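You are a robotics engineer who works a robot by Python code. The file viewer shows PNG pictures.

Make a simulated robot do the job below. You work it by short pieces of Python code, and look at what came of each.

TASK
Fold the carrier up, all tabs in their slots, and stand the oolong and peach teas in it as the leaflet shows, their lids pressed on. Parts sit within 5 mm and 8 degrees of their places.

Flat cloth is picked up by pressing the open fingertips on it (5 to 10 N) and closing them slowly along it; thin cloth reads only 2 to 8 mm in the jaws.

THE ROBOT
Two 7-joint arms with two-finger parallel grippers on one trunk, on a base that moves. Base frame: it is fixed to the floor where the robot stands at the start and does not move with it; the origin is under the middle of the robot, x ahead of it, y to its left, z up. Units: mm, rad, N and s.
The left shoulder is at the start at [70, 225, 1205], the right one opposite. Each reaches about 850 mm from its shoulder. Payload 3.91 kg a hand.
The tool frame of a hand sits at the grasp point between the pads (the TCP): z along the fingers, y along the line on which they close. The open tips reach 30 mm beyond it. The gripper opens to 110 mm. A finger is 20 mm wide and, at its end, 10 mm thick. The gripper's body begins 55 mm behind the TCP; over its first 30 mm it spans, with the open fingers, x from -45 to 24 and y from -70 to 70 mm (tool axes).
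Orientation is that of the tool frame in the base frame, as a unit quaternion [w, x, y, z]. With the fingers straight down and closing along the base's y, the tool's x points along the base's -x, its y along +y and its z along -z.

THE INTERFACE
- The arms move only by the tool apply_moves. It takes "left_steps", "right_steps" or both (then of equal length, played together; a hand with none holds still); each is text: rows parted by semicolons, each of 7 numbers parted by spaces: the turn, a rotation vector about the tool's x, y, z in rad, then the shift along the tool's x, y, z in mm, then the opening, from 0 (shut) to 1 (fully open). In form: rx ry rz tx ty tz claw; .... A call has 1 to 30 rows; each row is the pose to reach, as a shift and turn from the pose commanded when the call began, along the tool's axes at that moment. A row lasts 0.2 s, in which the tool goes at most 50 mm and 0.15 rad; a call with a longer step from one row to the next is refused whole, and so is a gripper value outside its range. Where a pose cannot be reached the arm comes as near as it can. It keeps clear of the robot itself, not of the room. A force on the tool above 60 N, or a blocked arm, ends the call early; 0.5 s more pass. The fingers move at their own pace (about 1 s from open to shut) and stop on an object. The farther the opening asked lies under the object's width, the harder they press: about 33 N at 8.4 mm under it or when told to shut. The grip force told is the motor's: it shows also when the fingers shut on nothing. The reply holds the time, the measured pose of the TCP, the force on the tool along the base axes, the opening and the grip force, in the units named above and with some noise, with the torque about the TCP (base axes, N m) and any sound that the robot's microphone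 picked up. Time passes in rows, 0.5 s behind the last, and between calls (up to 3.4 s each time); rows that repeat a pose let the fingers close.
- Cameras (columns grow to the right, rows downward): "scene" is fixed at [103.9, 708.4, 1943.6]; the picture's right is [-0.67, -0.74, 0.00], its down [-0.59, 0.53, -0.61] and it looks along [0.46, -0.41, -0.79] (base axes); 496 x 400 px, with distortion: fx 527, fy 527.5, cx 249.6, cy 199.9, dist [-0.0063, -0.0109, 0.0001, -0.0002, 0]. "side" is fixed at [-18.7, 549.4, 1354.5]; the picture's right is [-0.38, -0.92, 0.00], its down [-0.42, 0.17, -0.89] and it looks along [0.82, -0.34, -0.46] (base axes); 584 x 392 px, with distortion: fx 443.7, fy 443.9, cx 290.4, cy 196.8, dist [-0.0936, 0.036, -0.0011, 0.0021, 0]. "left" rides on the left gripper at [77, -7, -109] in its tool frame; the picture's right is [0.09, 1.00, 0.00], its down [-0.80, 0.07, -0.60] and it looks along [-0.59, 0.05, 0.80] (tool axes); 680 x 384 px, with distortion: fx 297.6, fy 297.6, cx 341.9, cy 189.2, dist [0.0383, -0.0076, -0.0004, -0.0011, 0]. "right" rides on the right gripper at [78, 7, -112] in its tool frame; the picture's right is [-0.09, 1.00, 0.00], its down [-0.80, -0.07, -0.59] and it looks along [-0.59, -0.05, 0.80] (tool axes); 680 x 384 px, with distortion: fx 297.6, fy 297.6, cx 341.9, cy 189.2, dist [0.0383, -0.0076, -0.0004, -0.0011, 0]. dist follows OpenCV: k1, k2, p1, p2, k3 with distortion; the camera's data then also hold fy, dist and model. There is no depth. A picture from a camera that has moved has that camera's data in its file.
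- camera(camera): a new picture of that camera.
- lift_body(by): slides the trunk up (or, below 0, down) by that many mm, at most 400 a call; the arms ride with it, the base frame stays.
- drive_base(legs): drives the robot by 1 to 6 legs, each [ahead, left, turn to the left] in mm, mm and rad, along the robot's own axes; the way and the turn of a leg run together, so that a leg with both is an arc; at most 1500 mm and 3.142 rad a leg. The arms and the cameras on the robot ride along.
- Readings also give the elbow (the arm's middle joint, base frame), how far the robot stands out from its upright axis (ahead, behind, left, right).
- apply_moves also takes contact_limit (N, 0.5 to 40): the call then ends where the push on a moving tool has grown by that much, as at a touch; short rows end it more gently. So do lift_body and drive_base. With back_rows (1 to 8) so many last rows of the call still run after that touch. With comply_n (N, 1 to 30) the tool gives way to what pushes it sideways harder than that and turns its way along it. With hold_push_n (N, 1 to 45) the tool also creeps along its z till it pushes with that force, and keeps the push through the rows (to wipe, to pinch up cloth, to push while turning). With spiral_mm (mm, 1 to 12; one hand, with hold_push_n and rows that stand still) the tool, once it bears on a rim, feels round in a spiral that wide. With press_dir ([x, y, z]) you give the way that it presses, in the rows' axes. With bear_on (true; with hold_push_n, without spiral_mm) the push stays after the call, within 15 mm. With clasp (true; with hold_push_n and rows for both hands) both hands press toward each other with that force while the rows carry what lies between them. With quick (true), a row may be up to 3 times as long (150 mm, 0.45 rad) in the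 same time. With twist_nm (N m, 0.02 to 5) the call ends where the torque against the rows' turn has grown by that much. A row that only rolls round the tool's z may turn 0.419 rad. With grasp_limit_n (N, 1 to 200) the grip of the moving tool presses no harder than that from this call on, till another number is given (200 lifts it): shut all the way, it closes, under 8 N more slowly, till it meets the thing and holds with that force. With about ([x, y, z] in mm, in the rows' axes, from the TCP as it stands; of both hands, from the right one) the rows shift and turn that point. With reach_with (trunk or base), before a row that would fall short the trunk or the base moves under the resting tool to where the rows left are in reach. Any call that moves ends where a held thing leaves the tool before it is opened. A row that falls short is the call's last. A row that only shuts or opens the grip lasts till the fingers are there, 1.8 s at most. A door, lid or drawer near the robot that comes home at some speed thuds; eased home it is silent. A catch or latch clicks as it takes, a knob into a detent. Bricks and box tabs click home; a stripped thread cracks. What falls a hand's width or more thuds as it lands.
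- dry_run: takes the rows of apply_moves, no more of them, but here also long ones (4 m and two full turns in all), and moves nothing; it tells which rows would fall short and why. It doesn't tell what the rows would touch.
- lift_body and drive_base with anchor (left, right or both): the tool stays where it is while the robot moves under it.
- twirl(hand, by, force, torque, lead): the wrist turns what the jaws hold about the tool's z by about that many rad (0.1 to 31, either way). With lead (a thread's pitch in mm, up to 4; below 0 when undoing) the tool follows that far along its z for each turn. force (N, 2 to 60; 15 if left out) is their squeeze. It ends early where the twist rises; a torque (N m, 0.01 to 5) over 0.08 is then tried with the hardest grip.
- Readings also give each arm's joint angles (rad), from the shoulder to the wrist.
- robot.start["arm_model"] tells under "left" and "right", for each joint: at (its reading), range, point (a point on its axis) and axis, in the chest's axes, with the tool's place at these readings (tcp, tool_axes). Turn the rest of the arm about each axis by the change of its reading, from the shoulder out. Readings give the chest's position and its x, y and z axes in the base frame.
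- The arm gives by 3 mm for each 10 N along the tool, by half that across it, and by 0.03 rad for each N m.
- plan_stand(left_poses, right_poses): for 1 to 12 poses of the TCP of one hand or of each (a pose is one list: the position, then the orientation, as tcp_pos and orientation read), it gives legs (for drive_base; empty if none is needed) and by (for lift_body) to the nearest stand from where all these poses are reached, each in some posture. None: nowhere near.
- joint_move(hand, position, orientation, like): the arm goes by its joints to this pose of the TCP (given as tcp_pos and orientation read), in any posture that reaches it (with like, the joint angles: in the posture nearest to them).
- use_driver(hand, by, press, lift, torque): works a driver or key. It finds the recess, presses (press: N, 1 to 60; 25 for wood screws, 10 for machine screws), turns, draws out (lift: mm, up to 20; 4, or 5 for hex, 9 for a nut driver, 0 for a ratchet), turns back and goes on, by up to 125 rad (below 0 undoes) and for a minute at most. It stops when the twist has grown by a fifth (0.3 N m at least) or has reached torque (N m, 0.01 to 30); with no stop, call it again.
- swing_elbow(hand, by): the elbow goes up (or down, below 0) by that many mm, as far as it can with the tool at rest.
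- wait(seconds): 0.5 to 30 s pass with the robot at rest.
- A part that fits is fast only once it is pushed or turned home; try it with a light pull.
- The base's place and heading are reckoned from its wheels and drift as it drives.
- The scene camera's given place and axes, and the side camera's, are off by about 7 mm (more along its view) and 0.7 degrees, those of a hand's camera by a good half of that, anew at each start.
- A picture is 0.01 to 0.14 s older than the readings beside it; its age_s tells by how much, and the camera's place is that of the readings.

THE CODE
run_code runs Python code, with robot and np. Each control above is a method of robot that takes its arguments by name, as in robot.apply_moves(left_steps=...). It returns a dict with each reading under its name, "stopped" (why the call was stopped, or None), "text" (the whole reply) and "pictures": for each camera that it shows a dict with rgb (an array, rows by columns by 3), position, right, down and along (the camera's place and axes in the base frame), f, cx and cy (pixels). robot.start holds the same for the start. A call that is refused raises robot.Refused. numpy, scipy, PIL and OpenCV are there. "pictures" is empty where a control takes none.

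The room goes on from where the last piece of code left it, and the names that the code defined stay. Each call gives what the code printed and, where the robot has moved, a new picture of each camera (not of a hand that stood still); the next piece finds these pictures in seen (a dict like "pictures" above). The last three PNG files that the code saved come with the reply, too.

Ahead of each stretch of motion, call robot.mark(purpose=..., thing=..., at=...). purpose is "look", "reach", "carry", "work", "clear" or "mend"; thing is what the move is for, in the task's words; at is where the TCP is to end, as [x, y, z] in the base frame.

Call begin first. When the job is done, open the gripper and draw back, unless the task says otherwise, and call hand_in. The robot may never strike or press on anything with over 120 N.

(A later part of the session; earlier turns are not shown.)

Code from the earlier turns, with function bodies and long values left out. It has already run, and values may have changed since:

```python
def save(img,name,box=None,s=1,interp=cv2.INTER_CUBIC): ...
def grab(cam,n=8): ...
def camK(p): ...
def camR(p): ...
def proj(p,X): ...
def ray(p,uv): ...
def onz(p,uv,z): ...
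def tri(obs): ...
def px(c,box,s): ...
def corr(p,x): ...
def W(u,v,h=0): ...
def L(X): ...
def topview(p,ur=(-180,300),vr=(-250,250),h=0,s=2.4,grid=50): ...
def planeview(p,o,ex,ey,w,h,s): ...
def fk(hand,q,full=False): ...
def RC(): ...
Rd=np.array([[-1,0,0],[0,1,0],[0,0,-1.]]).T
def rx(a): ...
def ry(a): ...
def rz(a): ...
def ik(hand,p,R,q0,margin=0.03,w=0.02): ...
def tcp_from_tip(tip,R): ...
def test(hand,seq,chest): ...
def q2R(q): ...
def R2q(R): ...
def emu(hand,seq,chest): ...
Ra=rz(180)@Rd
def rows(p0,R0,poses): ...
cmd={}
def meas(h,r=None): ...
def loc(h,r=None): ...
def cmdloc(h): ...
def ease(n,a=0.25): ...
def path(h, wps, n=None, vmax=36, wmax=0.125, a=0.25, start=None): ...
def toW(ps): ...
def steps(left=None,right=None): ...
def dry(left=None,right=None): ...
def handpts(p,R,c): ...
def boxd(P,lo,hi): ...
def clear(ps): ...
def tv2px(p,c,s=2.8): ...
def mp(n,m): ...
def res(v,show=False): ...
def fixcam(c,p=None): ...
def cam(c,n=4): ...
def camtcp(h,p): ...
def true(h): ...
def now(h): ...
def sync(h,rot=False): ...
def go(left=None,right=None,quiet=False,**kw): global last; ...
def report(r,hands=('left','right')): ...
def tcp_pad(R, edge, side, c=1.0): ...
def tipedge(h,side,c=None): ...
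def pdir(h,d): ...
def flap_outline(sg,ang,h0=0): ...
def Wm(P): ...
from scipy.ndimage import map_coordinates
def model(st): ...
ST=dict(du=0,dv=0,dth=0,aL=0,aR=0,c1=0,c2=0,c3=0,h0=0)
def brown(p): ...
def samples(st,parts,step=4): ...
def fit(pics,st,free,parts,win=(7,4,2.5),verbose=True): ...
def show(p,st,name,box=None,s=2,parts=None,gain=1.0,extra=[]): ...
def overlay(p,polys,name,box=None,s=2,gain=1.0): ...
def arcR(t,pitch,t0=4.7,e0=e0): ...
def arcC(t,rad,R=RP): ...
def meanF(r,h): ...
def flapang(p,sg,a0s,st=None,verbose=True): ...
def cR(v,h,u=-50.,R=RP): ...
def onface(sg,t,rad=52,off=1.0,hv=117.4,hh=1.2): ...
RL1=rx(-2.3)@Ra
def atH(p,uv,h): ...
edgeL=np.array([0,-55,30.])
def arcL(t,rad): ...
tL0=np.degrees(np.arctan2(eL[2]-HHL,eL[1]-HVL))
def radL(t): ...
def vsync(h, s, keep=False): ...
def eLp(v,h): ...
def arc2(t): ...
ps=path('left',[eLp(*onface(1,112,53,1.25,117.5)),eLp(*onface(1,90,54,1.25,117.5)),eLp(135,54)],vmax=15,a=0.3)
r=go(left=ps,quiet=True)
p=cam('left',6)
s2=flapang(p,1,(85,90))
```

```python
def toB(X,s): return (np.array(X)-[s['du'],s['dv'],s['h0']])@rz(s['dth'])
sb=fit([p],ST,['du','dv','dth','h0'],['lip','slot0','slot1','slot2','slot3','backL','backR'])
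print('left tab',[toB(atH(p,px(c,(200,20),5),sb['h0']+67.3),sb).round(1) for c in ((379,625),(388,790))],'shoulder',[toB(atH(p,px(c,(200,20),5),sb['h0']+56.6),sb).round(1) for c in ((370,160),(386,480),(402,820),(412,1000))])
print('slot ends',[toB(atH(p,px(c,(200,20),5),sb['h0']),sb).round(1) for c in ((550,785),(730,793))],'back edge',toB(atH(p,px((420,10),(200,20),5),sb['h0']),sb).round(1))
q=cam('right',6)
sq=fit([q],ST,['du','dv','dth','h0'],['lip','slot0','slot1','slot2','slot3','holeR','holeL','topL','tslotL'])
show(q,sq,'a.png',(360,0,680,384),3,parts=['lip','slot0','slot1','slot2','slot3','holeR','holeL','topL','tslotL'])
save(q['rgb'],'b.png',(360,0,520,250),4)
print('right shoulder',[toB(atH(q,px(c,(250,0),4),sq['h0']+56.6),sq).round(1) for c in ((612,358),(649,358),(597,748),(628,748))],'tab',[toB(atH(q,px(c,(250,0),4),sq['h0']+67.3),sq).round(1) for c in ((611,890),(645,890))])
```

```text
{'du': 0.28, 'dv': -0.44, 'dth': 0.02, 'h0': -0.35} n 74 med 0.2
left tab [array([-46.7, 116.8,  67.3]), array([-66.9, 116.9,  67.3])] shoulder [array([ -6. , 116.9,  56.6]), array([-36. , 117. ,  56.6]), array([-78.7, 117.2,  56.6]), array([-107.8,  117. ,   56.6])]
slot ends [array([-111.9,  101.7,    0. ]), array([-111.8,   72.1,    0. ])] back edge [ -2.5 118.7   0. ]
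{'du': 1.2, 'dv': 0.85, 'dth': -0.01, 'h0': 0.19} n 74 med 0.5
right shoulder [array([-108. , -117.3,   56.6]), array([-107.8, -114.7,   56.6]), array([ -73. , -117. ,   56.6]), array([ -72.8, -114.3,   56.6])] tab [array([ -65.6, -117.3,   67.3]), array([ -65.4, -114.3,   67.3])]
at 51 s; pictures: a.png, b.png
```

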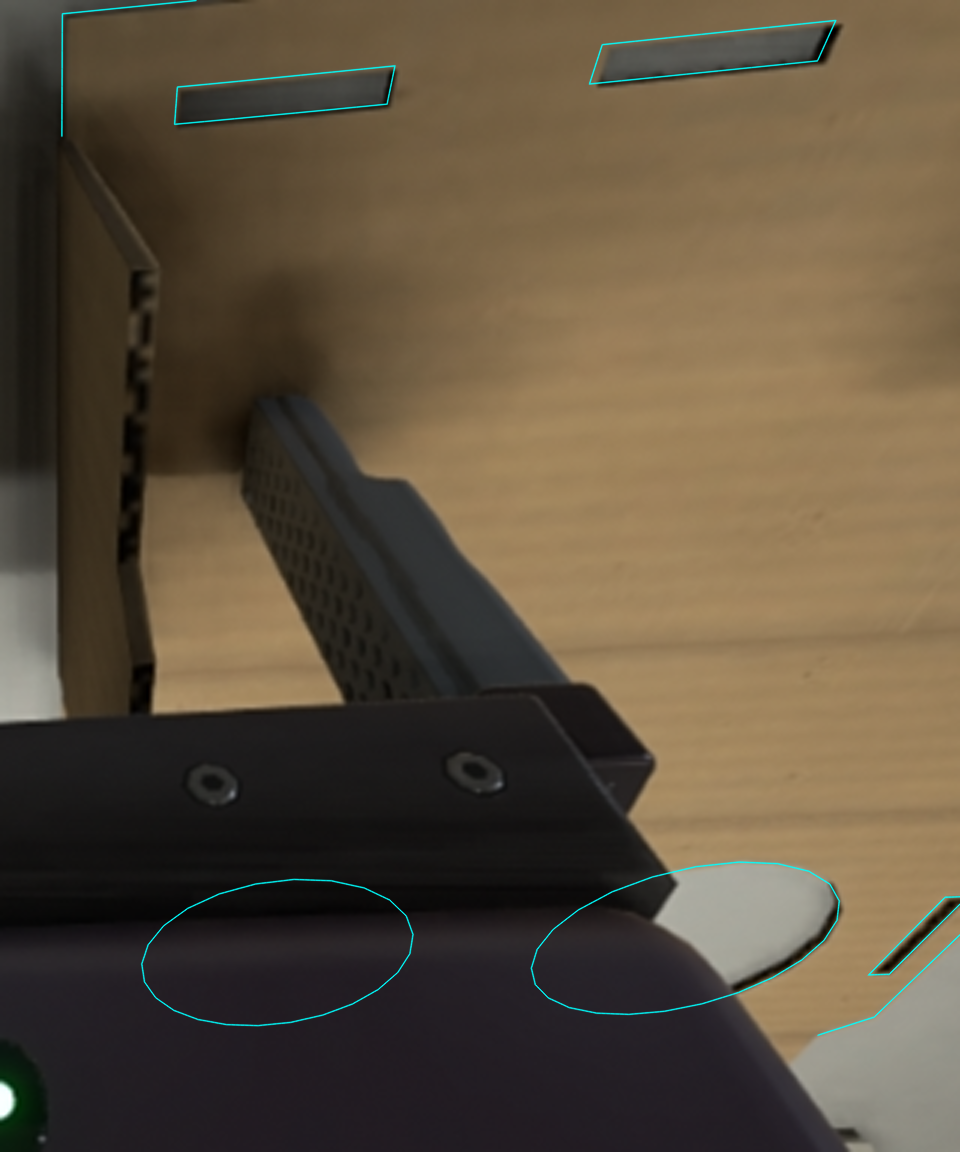

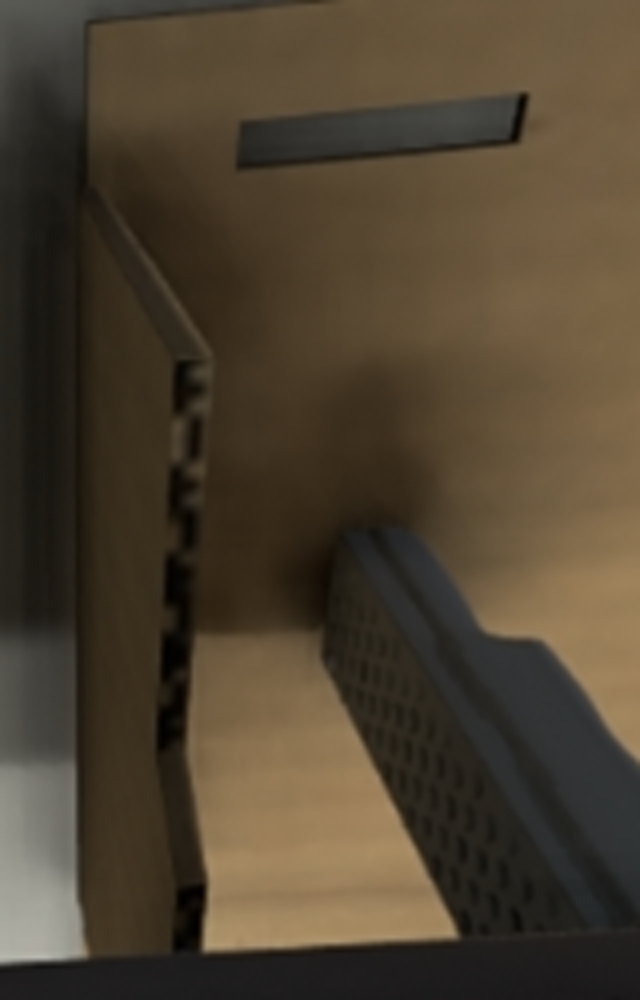

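```python
vsync('left',sb)
cN=30/110
inL=np.array([0,15,30.])
def iL(v,h,c=cN): return (np.array([-55.5,v,h])-RL1@inL,RL1,c)
def inface(sg,t,rad=50,off=1.4,hv=118.0,hh=1.3):
    t=np.radians(t); return sg*(hv+rad*np.cos(t)-off*np.sin(t)), hh+rad*np.sin(t)+off*np.cos(t)
ps=path('left',[iL(108,53)],n=5,a=0.3); ps=[(a,b,cN) for a,b,c in ps]
ps+=path('left',[iL(*inface(1,t)) for t in (88,73,58,44.5)],start=ps[-1],vmax=12,a=0.2); ps+=[ps[-1]]
print(len(ps),clear(ps[4:]))
robot.mark(purpose='work',thing='left end flap',at=[float(x) for x in W(*ps[-1][0])])
r=go(left=ps,quiet=True); report(r,['left'])
p=cam('left'); s2=flapang(p,1,(40,45,50)); show(p,s2,'a.png',(250,0,680,240),3,parts=['flapL','lip','backL'])
ps=path('left',[iL(*inface(1,t)) for t in (60,75,90)]+[iL(103,53)],vmax=14,a=0.3)
r=go(left=ps,quiet=True); report(r,['left'])
p=cam('left',6); sb=fit([p],ST,['du','dv','dth','h0'],['lip','slot0','slot1','slot2','slot3','backL','backR'])
show(p,{**sb,'aL':90},'b.png',(270,10,430,240),5,parts=['lip','backL','slot0'])
```

```text
actual [-54.7  81.   85.9] cmd [-55.5  81.2  86.2]
12 {'mw': 65, 'counter': 64, 'table': 39, 'leaflet': 259, 'wall': 674, 'green': 292, 'orange': 303}
t 53.3 stopped None
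left tcp [-55.5 169.   66.3] cmd [-55.5 168.9  66.7] drot [-0.11  0.25  0.07] F [-0.9 -0.4  0.3] T [-0.04 -0.02  0.  ] w 29.9 g 0.4 elbow [-150.  420.  461.] q [ 2.05  0.61 -2.21  2.12 -1.04  0.16 -0.14]
{'du': -1.06, 'dv': -0.97, 'dth': -0.02, 'h0': -2.71} n 88 med 0.24
40 42.49 1.84
45 42.49 1.84
50 32.61 0.62
t 54.9 stopped None
left tcp [-55.7 118.8  82.5] cmd [-55.5 119.2  82.4] drot [0.08 0.29 0.16] F [-0.2  0.3 -0.3] T [-0.02  0.01  0.  ] w 29.9 g 0.6 elbow [-129.  383.  470.] q [ 2.03  0.47 -2.11  2.07 -1.07  0.22 -0.02]
{'du': 0.32, 'dv': -0.27, 'dth': 0.12, 'h0': -0.17} n 82 med 0.21
at 55 s; pictures: scene, left, side, a.png, b.png
```

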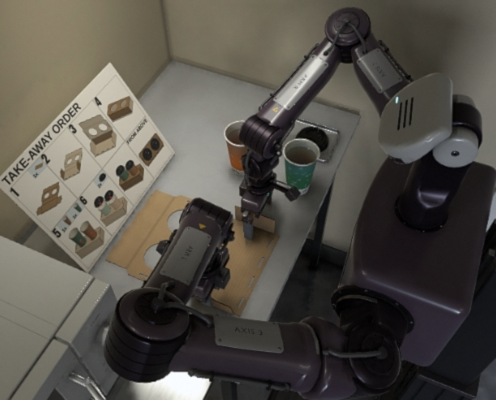

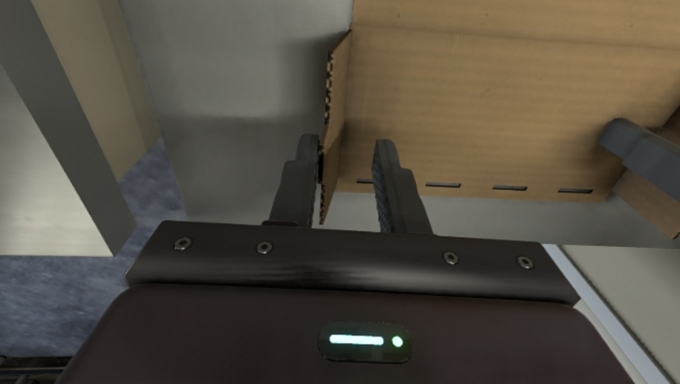

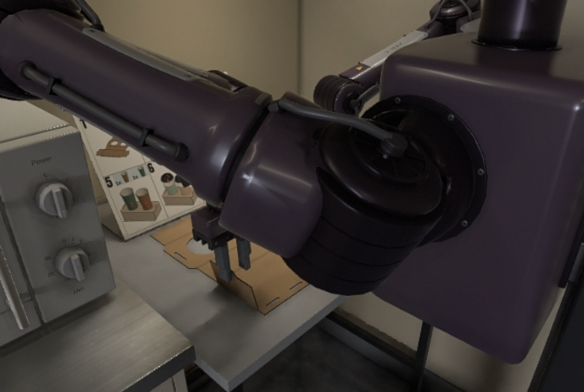

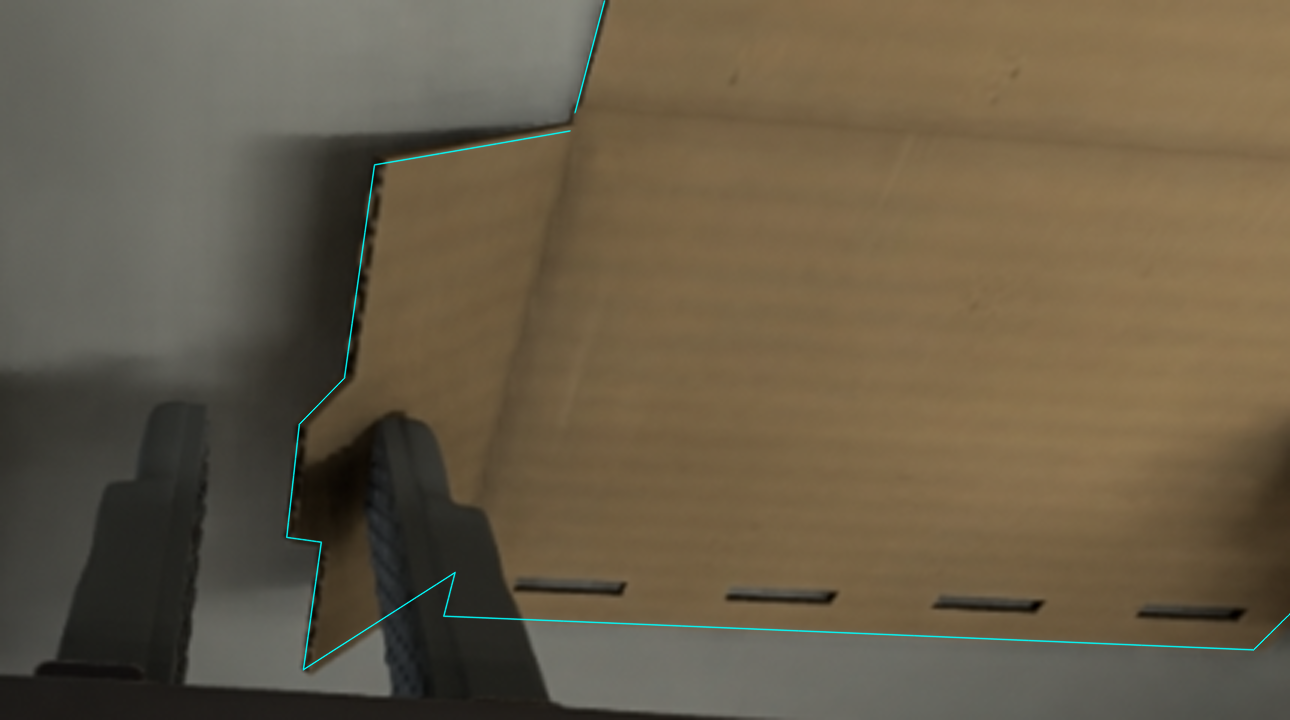

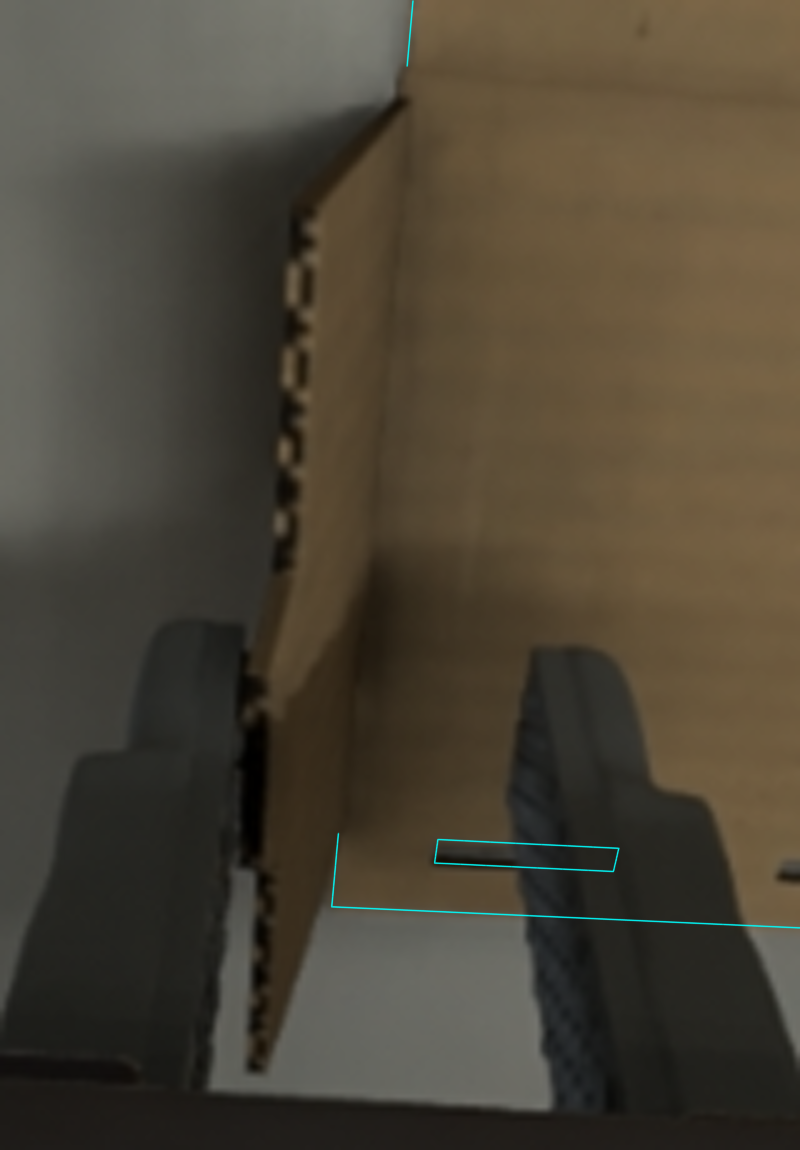

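```python
vsync('left',sb,keep=True)
outL=np.array([0,-15,30.])
def oL(v,h,c=cN): return (np.array([-55.5,v,h])-RL1@outL,RL1,c)
def edge_angle(h,s,e,sg,hv=117.5):
    p,R=now(h); E=p+R@e-np.array([s['du']-ST['du'],s['dv']-ST['dv'],s['h0']-ST['h0']])
    rr=np.hypot(sg*E[1]-hv,E[2]-1.2); return np.degrees(np.arctan2(E[2]-1.2,sg*E[1]-hv)+1.25/rr)
ps=path('left',[oL(*onface(1,t,53,1.25,117.5)) for t in (90,105,120,132.8)],vmax=14,a=0.25); ps+=[ps[-1]]
robot.mark(purpose='mend',thing='left end flap',at=[float(x) for x in W(*ps[-1][0])])
r=go(left=ps,quiet=True); report(r,['left'])
p=cam('left'); s2=flapang(p,1,(130,135)); show(p,s2,'a.png',(200,10,500,240),4,parts=['flapL','lip','backL'])
print('angle by finger',edge_angle('left',s2,outL,1))
```

```text
actual [-55.3 118.9  83. ] cmd [-55.5 119.2  82.4]
t 56.3 stopped None
left tcp [-56.1  68.2  71.2] cmd [-55.5  68.6  71.5] drot [0.11 0.32 0.12] F [-0.2  2.   1.9] T [ 0.09 -0.02 -0.01] w 30.5 g 1.4 elbow [-108.  338.  461.] q [ 1.98  0.3  -2.06  1.98 -1.05  0.22  0.07]
{'du': 0.37, 'dv': -0.78, 'dth': -0.0, 'h0': -0.02} n 67 med 0.17
130 133.51 2.11
135 133.51 2.11
angle by finger 132.55264688021094
at 56 s; pictures: scene, left, side, a.png
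```

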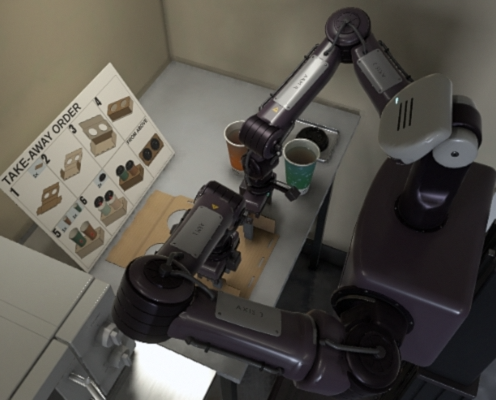

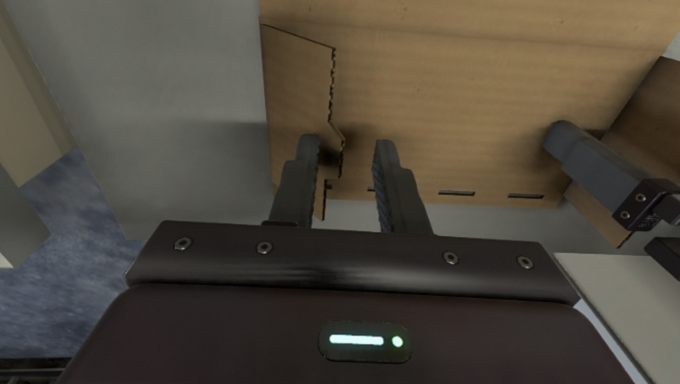

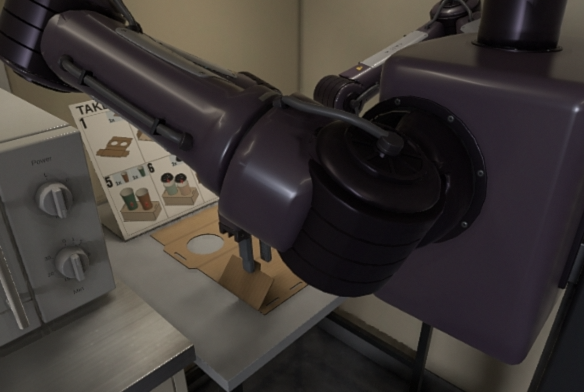

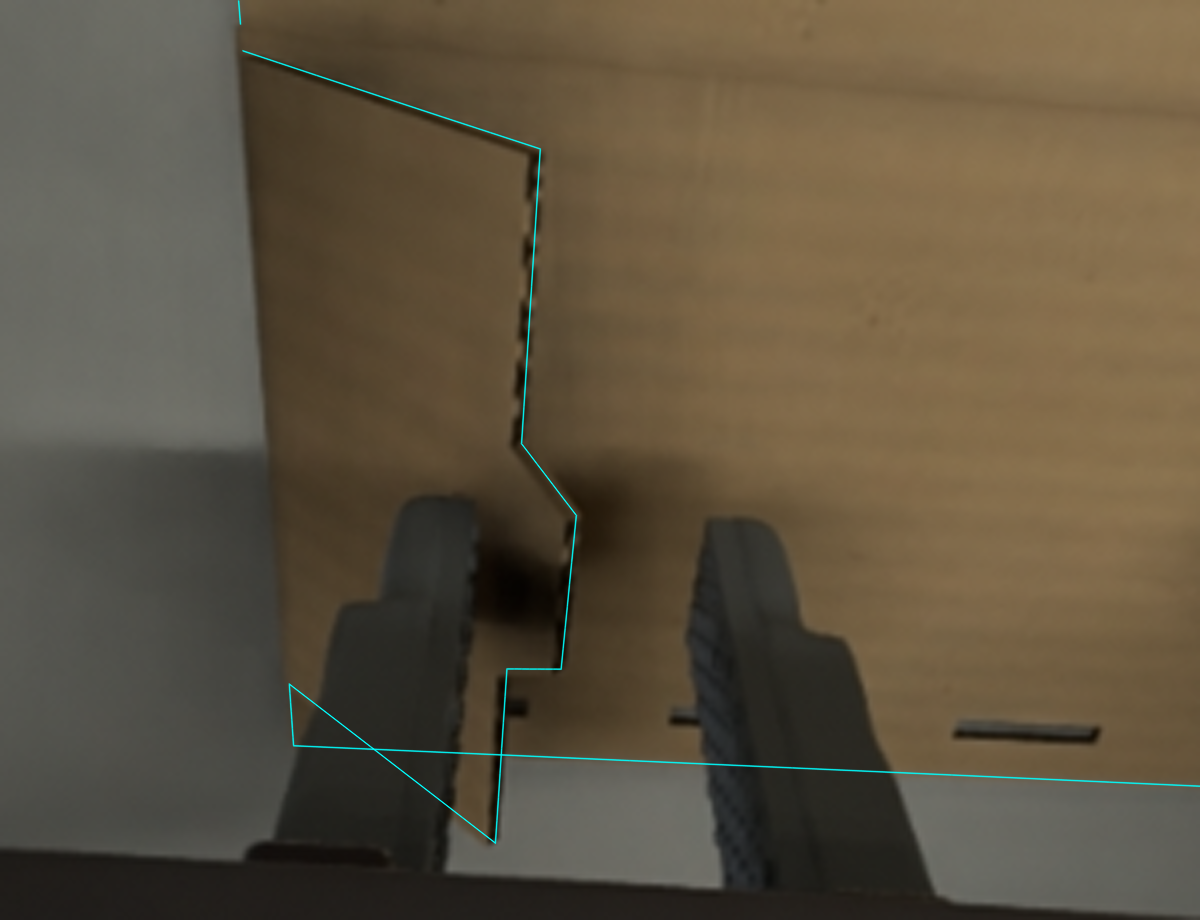

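```python
ps=[oL(*onface(1,134.3,53,1.25,117.5))]*2
r=go(left=ps,quiet=True); report(r,['left'])
p=cam('left'); s2=flapang(p,1,(135,)); print('angle by finger',edge_angle('left',s2,outL,1))
ps=path('left',[oL(*onface(1,112,53,1.25,117.5)),oL(*onface(1,90,54,1.25,117.5)),oL(133,54)],vmax=15,a=0.3)
robot.mark(purpose='clear',thing='left end flap',at=[float(x) for x in W(*ps[-1][0])])
r=go(left=ps,quiet=True); report(r,['left'])
p=cam('left',6); sb=fit([p],ST,['du','dv','dth','h0'],['lip','slot0','slot1','slot2','slot3','backL','backR'])
def marks(sb,sg,vs,h=56.6,us=(-109,-3)):
    Rm=rz(sb['dth']); o=np.array([sb['du'],sb['dv'],sb['h0']])
    return [(np.array([[us[0],sg*v,h],[us[1],sg*v,h]])@Rm.T+o,(255,0,255)) for v in vs]
show(p,sb,'b.png',(290,10,410,240),5,parts=['lip','backL','slot0'],extra=marks(sb,1,(115,121)),gain=1.4)
```

```text
t 56.8 stopped None
left tcp [-56.   68.7  71. ] cmd [-55.5  67.6  70.6] drot [0.12 0.32 0.14] F [1.3 1.9 2.1] T [ 0.09 -0.06  0.01] w 30.4 g 0.8 elbow [-108.  338.  461.] q [ 1.98  0.3  -2.06  1.98 -1.05  0.22  0.07]
{'du': 0.42, 'dv': 0.61, 'dth': 0.05, 'h0': 0.27} n 68 med 0.17
135 134.51 2.0
angle by finger 133.62158613352412
t 58.3 stopped None
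left tcp [-55.5 119.   84.1] cmd [-55.5 119.2  84.6] drot [-0.06  0.3   0.12] F [ 0.1 -0.6  0. ] T [ 0.02  0.   -0.03] w 30.0 g 0.2 elbow [-131.  383.  465.] q [ 2.04  0.48 -2.1   2.08 -1.07  0.22 -0.02]
{'du': 0.63, 'dv': 0.21, 'dth': 0.05, 'h0': -0.2} n 78 med 0.24
at 58 s; pictures: scene, left, side, b.png
```

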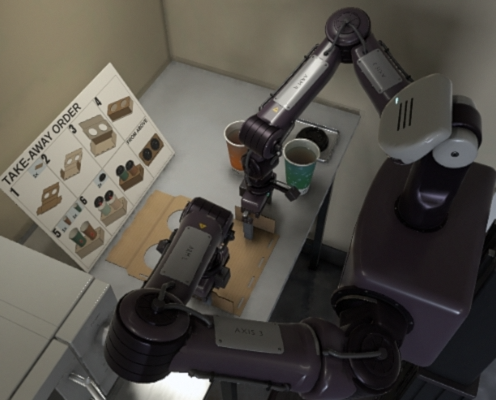

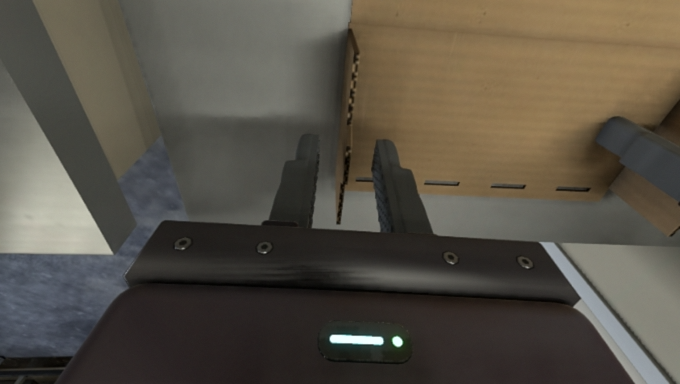

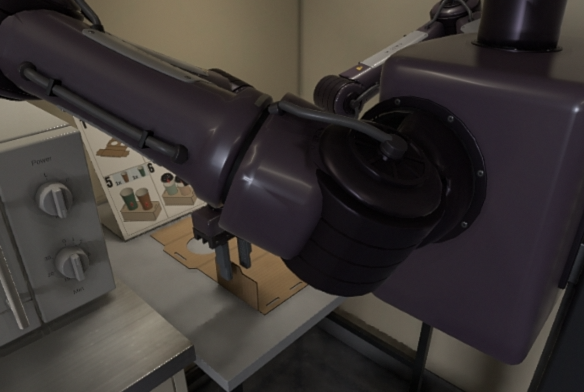

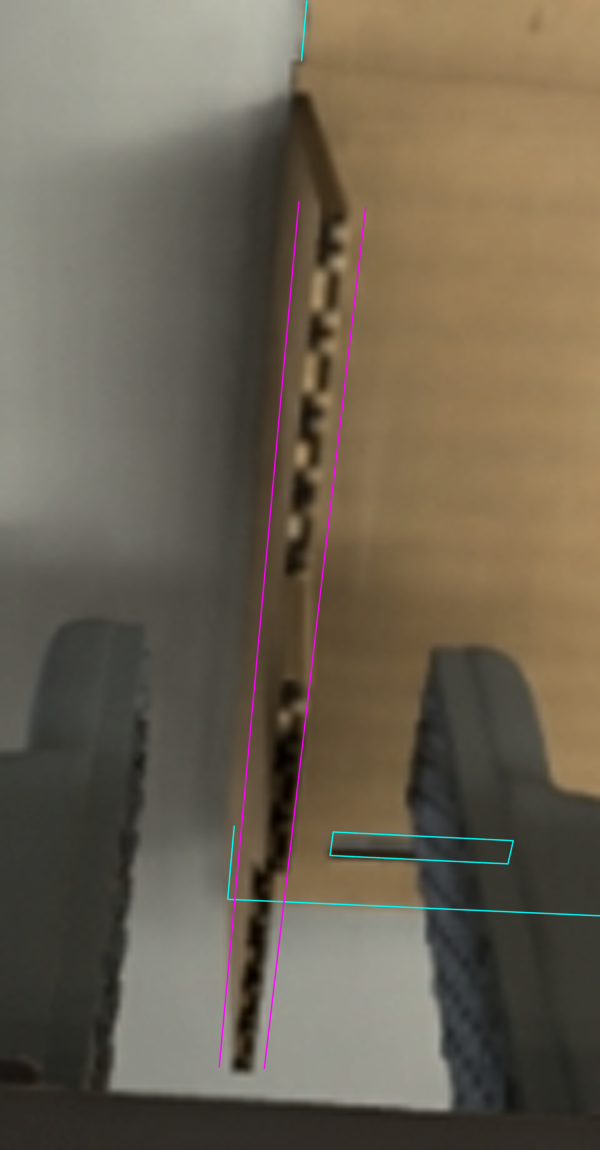

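```python
vsync('left',sb)
ST.update(aL=90,aR=91.7)
def handpts(p,R,c,dense=False):
    w=c*55; pts=[]
    for sg in (-1,1):
        for z in np.linspace(-55,30,12):
            for x in (-10,0,10):
                for y in (w,w+(10 if z>-3 else 16)): pts.append((x,sg*y,z))
    for z in (-55,-70,-85,-100,-115):
        for x in np.linspace(-45,24 if z>-100 else 30,6):
            for y in np.linspace(-70,70,11): pts.append((x,y,z))
    a=np.array([-0.59,0,0.8]); d=np.array([-0.8,0,-0.59])
    for i in (0,-20,-42):
        for j in (-22,0,22):
            for y in (-30,0,30): pts.append(np.array([78,y,-110])+a*i+d*j)
    for z in (-135,-165,-195,-225):
        for t in np.arange(0,6.28,0.4): pts.append((45*np.cos(t),45*np.sin(t),z))
    return np.array(p)+np.array(pts)@R.T
def chain(c1,c2,c3):
    a=np.radians(np.cumsum([c1,c2,c3])); P=[np.array([0,1.3])]
    for ai,l in zip(a,(60.7,110,61.4)): P.append(P[-1]+l*np.array([np.cos(ai),np.sin(ai)]))
    return np.array(P)
def chaindist(P,c):
    K=chain(*c); d=1e9; dv=np.maximum(np.abs(P[:,1])-125,0); Q=P[:,[0,2]]
    for a,b in zip(K[:-1],K[1:]):
        t=np.clip(((Q-a)@(b-a))/((b-a)@(b-a)),0,1); d=min(d,np.hypot(np.linalg.norm(Q-a-t[:,None]*(b-a),axis=1),dv).min())
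    return d
def flapdist(P): return min(boxd(P,(-109,s*118-1.5,0),(-3,s*118+1.5,70)) for s in (-1,1))
lowedge=np.array([-10,0,30.])
for az,el,v in [(20,45,10),(30,45,10),(30,40,10),(40,45,10),(25,40,30),(15,42,30),(35,50,0)]:
    RA=rz(-az)@ry(-(90-el))@Ra; pA=np.array([-103,v,2.7])-RA@lowedge
    P=handpts(pA,RA,0)
    ps=path('left',[(np.array([-70,110,125.]),Ra,cN),((pA+[-5,20,75]),rz(-az*0.8)@ry(-(90-el)*0.8)@Ra,0),(pA,RA,0)])
    print(az,el,v,'clear',[round(chaindist(P,(90,c2,90))) for c2 in (15,25,35,45,55,65)],'flap',round(flapdist(P)),'table',clear(ps)['table'],len(ps)); dry(left=ps)
```

```text
actual [-55.4 118.5  84.7] cmd [-55.5 119.2  84.6]
20 45 10 clear [24, 31, 21, 2, 1, 1] flap 29 table 6 12
dry: left hand would fall short: row 9, 10, 11, 12 (row 9: the arm would meet the robot's body; short by 15.0 mm and 0.07 rad; another posture of the arm reaches the last pose; with reach_with the robot looks for a place from which the rows are in reach)
30 45 10 clear [20, 25, 10, 2, 0, 0] flap 19 table 6 13
dry: every row is in reach
30 40 10 clear [29, 32, 19, 4, 0, 0] flap 19 table 6 14
dry: every row is in reach
40 45 10 clear [17, 13, 1, 0, 0, 0] flap 8 table 6 14
dry: every row is in reach
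25 40 30 clear [32, 33, 25, 4, 1, 1] flap 12 table 6 13
dry: left hand would fall short: row 10, 11, 12, 13 (row 10: the arm would meet the robot's body; short by 20.0 mm and 0.087 rad; another posture of the arm reaches the last pose; with reach_with the robot looks for a place from which the rows are in reach)
15 42 30 clear [33, 34, 31, 12, 5, 0] flap 23 table 6 12
dry: left hand would fall short: row 8, 9, 10, 11, 12 (row 8: the arm would meet the robot's body; short by 5.0 mm and 0.052 rad; another posture of the arm reaches the last pose; with reach_with the robot looks for a place from which the rows are in reach)
35 50 0 clear [15, 9, 3, 1, 0, 0] flap 22 table 6 13
dry: every row is in reach
at 58 s; pictures: scene, side
```

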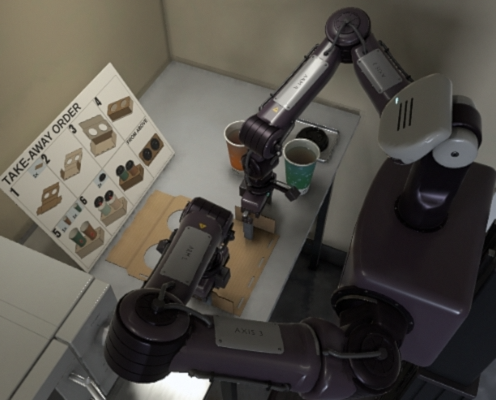

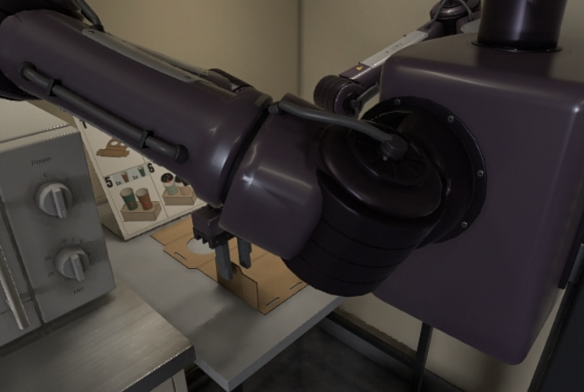

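```python
az,el=30,40
RA=rz(-az)@ry(-(90-el))@Ra; pA=np.array([-103,5,2.7+4])-RA@lowedge
ps=path('left',[(np.array([-58,116,118.]),RL1,cN),(np.array([-85,72,122.]),rz(-az*0.35)@ry(-(90-el)*0.35)@Ra,0.1),((pA+[-2,8,45]),rz(-az*0.85)@ry(-(90-el)*0.85)@Ra,0),(pA,RA,0)],vmax=28,wmax=0.11,a=0.25)
print(len(ps),[round(flapdist(handpts(*x))) for x in ps]); d=dry(left=ps)
assert 'every row' in d['text']
robot.mark(purpose='reach',thing='base of the carrier',at=[float(x) for x in W(*pA)])
r=go(left=ps,quiet=True); report(r,['left'])
robot.mark(purpose='work',thing='base of the carrier',at=[float(x) for x in W(*(pA-[0,0,4]))])
r=go(left=[(pA,RA,0)]*5,hold_push_n=25,press_dir=pdir('left',(0,0,-1)),bear_on=True)
```

```text
15 [13, 13, 20, 19, 20, 29, 41, 52, 64, 63, 50, 37, 27, 24, 24]
dry: every row is in reach
t 63.2 stopped None
left tcp [-117.9   11.6   31.8] cmd [-117.3   13.3   33.6] drot [-0.27  0.22 -0.02] F [-0.3 -0.4  0.1] T [-0.02 -0.    0.02] w 0.1 g 23.5 elbow [-84. 229. 402.] q [ 1.77 -0.06 -2.26  2.3  -1.08 -1.15  0.23]
t 64.4 stopped None
left tcp [-119.    11.1   27.9] cmd [-117.3   13.3   33.6] drot [-1.12 -1.1  -0.25] F [-0.5  0.7 25.6] T [-0.18 -0.37  0.  ] w 0.1 g 23.4 elbow [-82. 224. 400.] q [ 1.75 -0.08 -2.28  2.29 -1.05 -1.19  0.22]
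right tcp [ -54.9 -139.4   31.8] cmd [ -55.1 -140.6   33.1] drot [ 1.58 -0.26  0.07] F [-0.6 -3.8 16.7] T [0.84 0.08 0.06] w 109.5 g 0.1 elbow [-156. -384.  419.] q [ 1.88  0.76 -2.16  2.09 -1.12  0.01  2.84]
  > left_mean force: [-0.1, 0.62, 18.36]
  > right_mean force: [1.51, -2.29, 14.69]
at 64 s; pictures: scene, left, side
```

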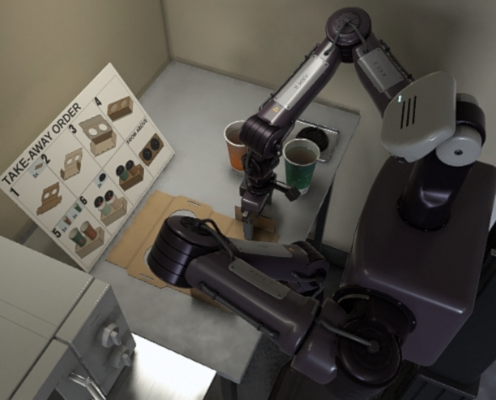

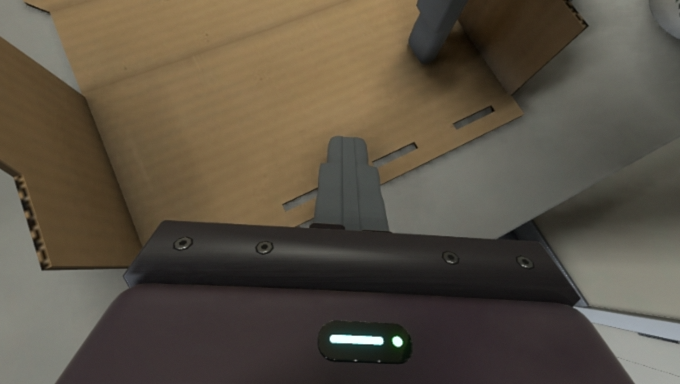

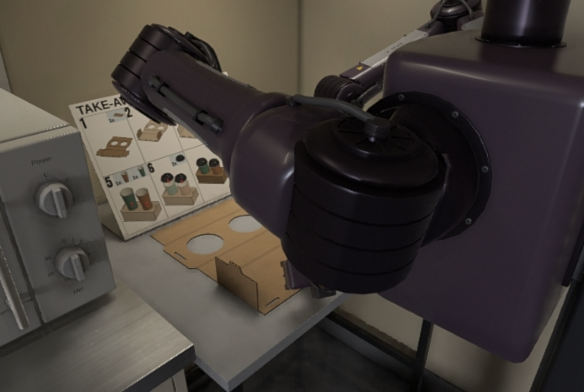

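```python
RQ=ry(12)@rx(-1.5)@Rd
inR=np.array([-10,15,30.]); outR=np.array([-10,-15,30.]); uR=-45.
def iR(v,h,c=cN): return (np.array([uR,v,h])-RQ@inR,RQ,c)
def oR(v,h,c=cN): return (np.array([uR,v,h])-RQ@outR,RQ,c)
cmd['right']=(cmd['right'][0]+np.array([0,0,-5.0]),cmd['right'][1])
ps=path('right',[(np.array([-53,-128,60.]),ry(5)@Rd,0.6),iR(-103,52)],n=6,a=0.35); ps=[(a,b,max(cN,c-0.15)) for a,b,c in ps]; ps+=[ps[-1]]
print(clear(ps),[round(c,2) for _,_,c in ps])
p2=path('right',[iR(*inface(-1,t)) for t in (88,77,66)],start=ps[-1],vmax=12,a=0.25); print(clear(p2))
p3=path('right',[oR(*onface(-1,t,52,1.25,117.6)) for t in (90,105,120,133)],start=p2[-1],vmax=14,a=0.25)
dry(right=ps+p2+p3)
PL=handpts(*now('left'),0)
from scipy.spatial import cKDTree
def handdist(ps,PL): 
    t=cKDTree(PL); return round(min(t.query(handpts(*x))[0].min() for x in ps))
print(handdist(p3,PL))
robot.mark(purpose='mend',thing='right end flap',at=[float(x) for x in W(*ps[-1][0])])
r=go(right=ps,quiet=True); report(r,['right'])
p=cam('right',6); sb=fit([p],ST,['du','dv','dth','h0'],['lip','slot0','slot1','slot2','slot3','backL','backR'])
vsync('right',sb)
show(p,sb,'b.png',(270,10,410,240),5,parts=['lip','backR','slot3'],extra=marks(sb,-1,(115,121)),gain=1.4)
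```

```text
{'mw': 334, 'counter': 319, 'table': 5, 'leaflet': 257, 'wall': 410, 'green': 32, 'orange': 51} [np.float64(0.8), np.float64(0.65), np.float64(0.44), np.float64(0.28), 0.27, 0.27, 0.27]
{'mw': 340, 'counter': 324, 'table': 50, 'leaflet': 272, 'wall': 398, 'green': 33, 'orange': 30}
dry: every row is in reach
43
t 66.7 stopped None
right tcp [ -49.4 -115.6   80.3] cmd [ -48.5 -117.2   83.8] drot [ 0.26 -0.33 -0.06] F [-0.1 -0.5 -0.3] T [-0.   -0.01 -0.02] w 29.9 g 0.1 elbow [-133. -349.  436.] q [ 1.93  0.62 -2.06  1.94 -1.3   0.36  2.83]
{'du': 0.51, 'dv': -1.59, 'dth': 0.01, 'h0': 2.4} n 50 med 0.12
actual [ -49.2 -114.2   78.3] cmd [ -48.5 -117.2   83.8]
at 67 s; pictures: scene, right, side, b.png
```

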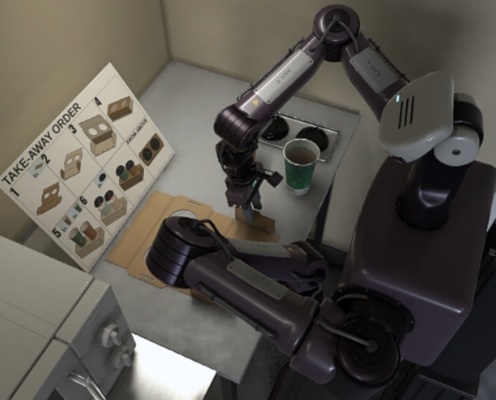

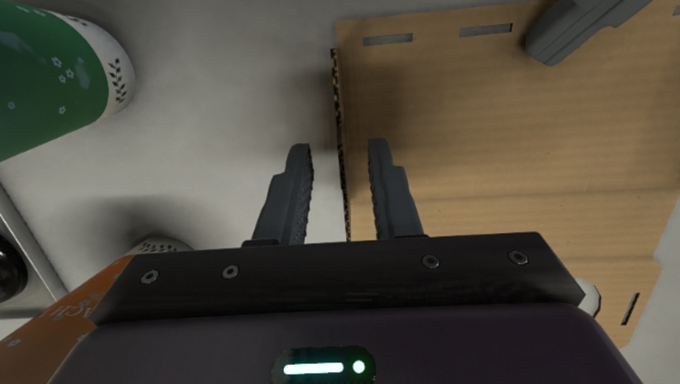

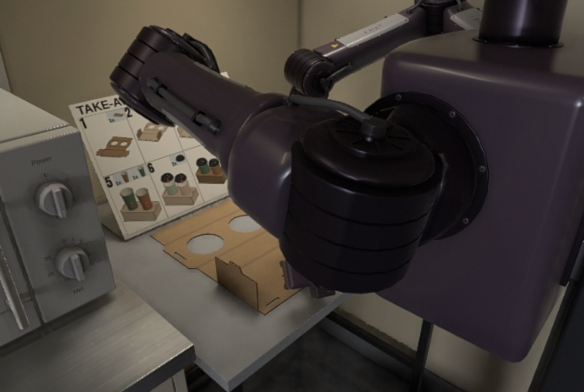

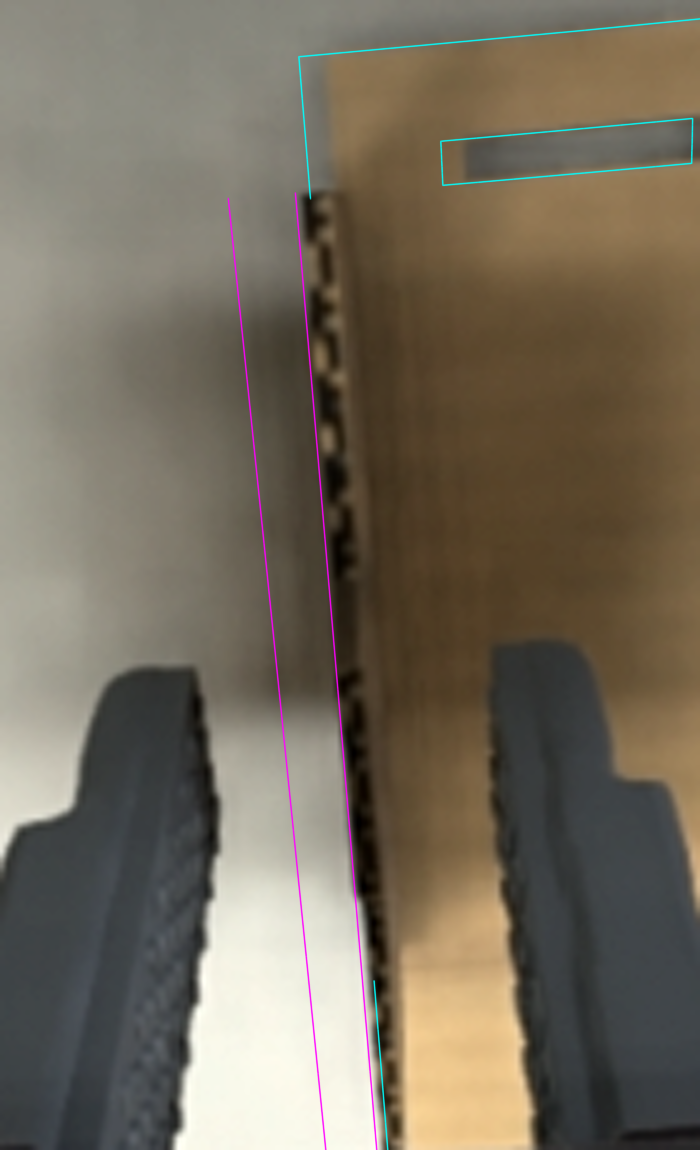

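```python
def score(p,st,parts):
    X,T=samples(st,parts); Y=(Wm(X)-p['position'])@camR(p).T; ok=(Y[:,2]>20)&(np.hypot(Y[:,0],Y[:,1])<1.5*Y[:,2])
    uv=proj(p,Wm(X)); t=proj(p,Wm(X+T*0.5))-uv; t/=np.linalg.norm(t,axis=1)[:,None]+1e-9; n=np.c_[-t[:,1],t[:,0]]
    b=brown(p); a1=uv+n; a2=uv-n
    g=np.abs(map_coordinates(b,[a1[:,1],a1[:,0]],order=1,cval=np.nan)-map_coordinates(b,[a2[:,1],a2[:,0]],order=1,cval=np.nan))
    return np.nansum(np.minimum(g[ok],0.15))
BP=['lip','slot0','slot1','slot2','slot3']
def mfit(p,st,parts,free=('du','dv','dth','h0'),starts=None):
    starts=starts or [dict(),dict(dv=3),dict(dv=-3),dict(du=3),dict(du=-3),dict(h0=3),dict(h0=-3),dict(dv=2,h0=-2),dict(dv=-2,h0=-2)]
    best=None
    for d in starts:
        s0={**st,**{k:st[k]+v for k,v in d.items()}}
        try: s=fit([p],s0,list(free),parts,verbose=False)
        except Exception as e: continue
        sc=score(p,s,parts)
        if best is None or sc>best[0]: best=(sc,s)
    print('mfit',{k:round(float(best[1][k]),2) for k in free},round(best[0],1)); return best[1]
sb=mfit(p,ST,BP+['backL','backR','topL','holeL','tslotL'])
vsync('right',sb)
show(p,sb,'b.png',(270,10,410,240),5,parts=['lip','backR','slot3'],extra=marks(sb,-1,(115,121)),gain=1.4)
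show(p,sb,'a.png')
```

```text
mfit {'du': 0.26, 'dv': 1.61, 'dth': 0.04, 'h0': -0.77} 9.3
actual [ -49.  -117.4   81.5] cmd [ -49.2 -114.2   78.3]
at 67 s; pictures: b.png, a.png
```

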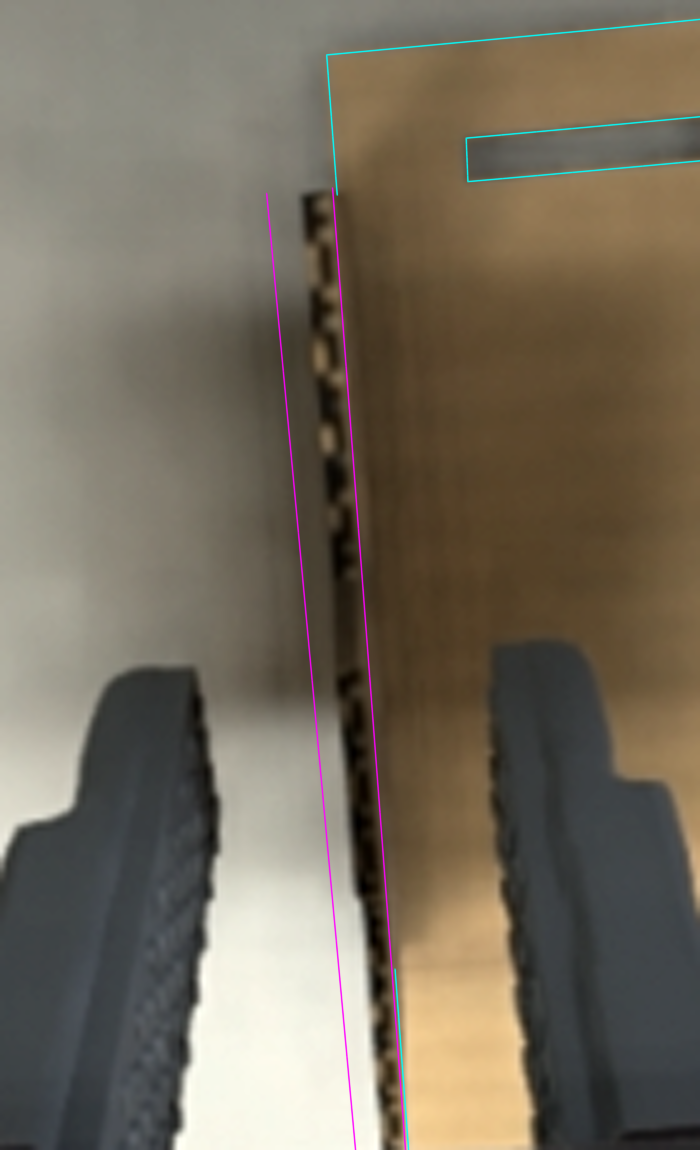

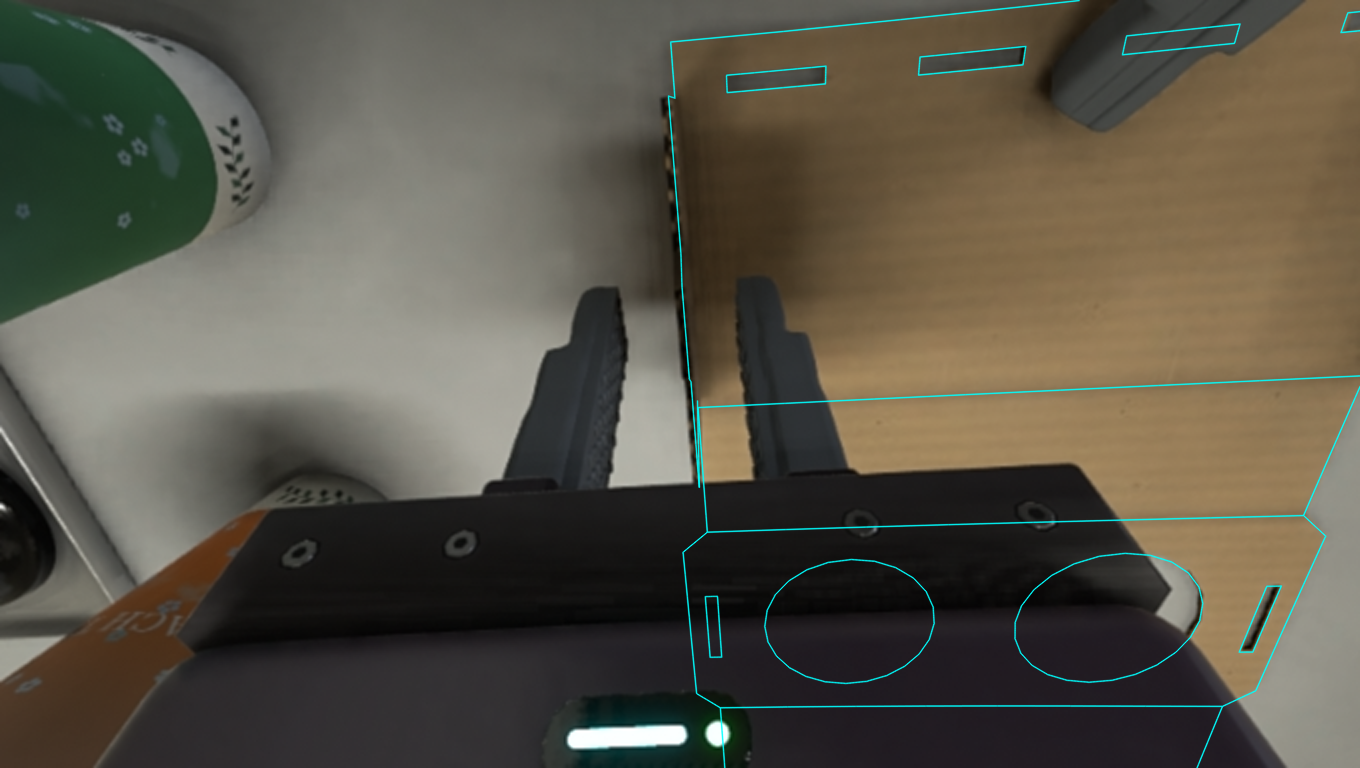

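```python
p2=path('right',[iR(*inface(-1,t)) for t in (88,78,68)],vmax=12,a=0.25)
p2+=path('right',[iR(*inface(-1,80)),iR(-107,52)],start=p2[-1],vmax=12,a=0.3)
robot.mark(purpose='mend',thing='right end flap',at=[float(x) for x in W(*p2[-1][0])])
r=go(right=p2,quiet=True); report(r,['right'])
p=cam('right',6); sb=mfit(p,ST,BP+['backL','backR','topL','holeL','tslotL'])
vsync('right',sb,keep=True)
show(p,sb,'b.png',(270,10,410,240),5,parts=['lip','backR','slot3'],extra=marks(sb,-1,(115,121)),gain=1.4)
```

```text
t 68.5 stopped None
right tcp [ -47.7 -121.    83.6] cmd [ -48.5 -121.2   83.8] drot [ 0.29 -0.22 -0.19] F [-0.3 -0.2 -1. ] T [-0.    0.04 -0.01] w 29.9 g 0.0 elbow [-137. -348.  440.] q [ 1.94  0.63 -2.07  1.94 -1.3   0.37  2.82]
mfit {'du': 1.59, 'dv': 0.04, 'dth': -0.12, 'h0': 0.28} 9.7
actual [ -48.6 -121.2   83.7] cmd [ -48.5 -121.2   83.8]
at 69 s; pictures: scene, right, side, b.png
```

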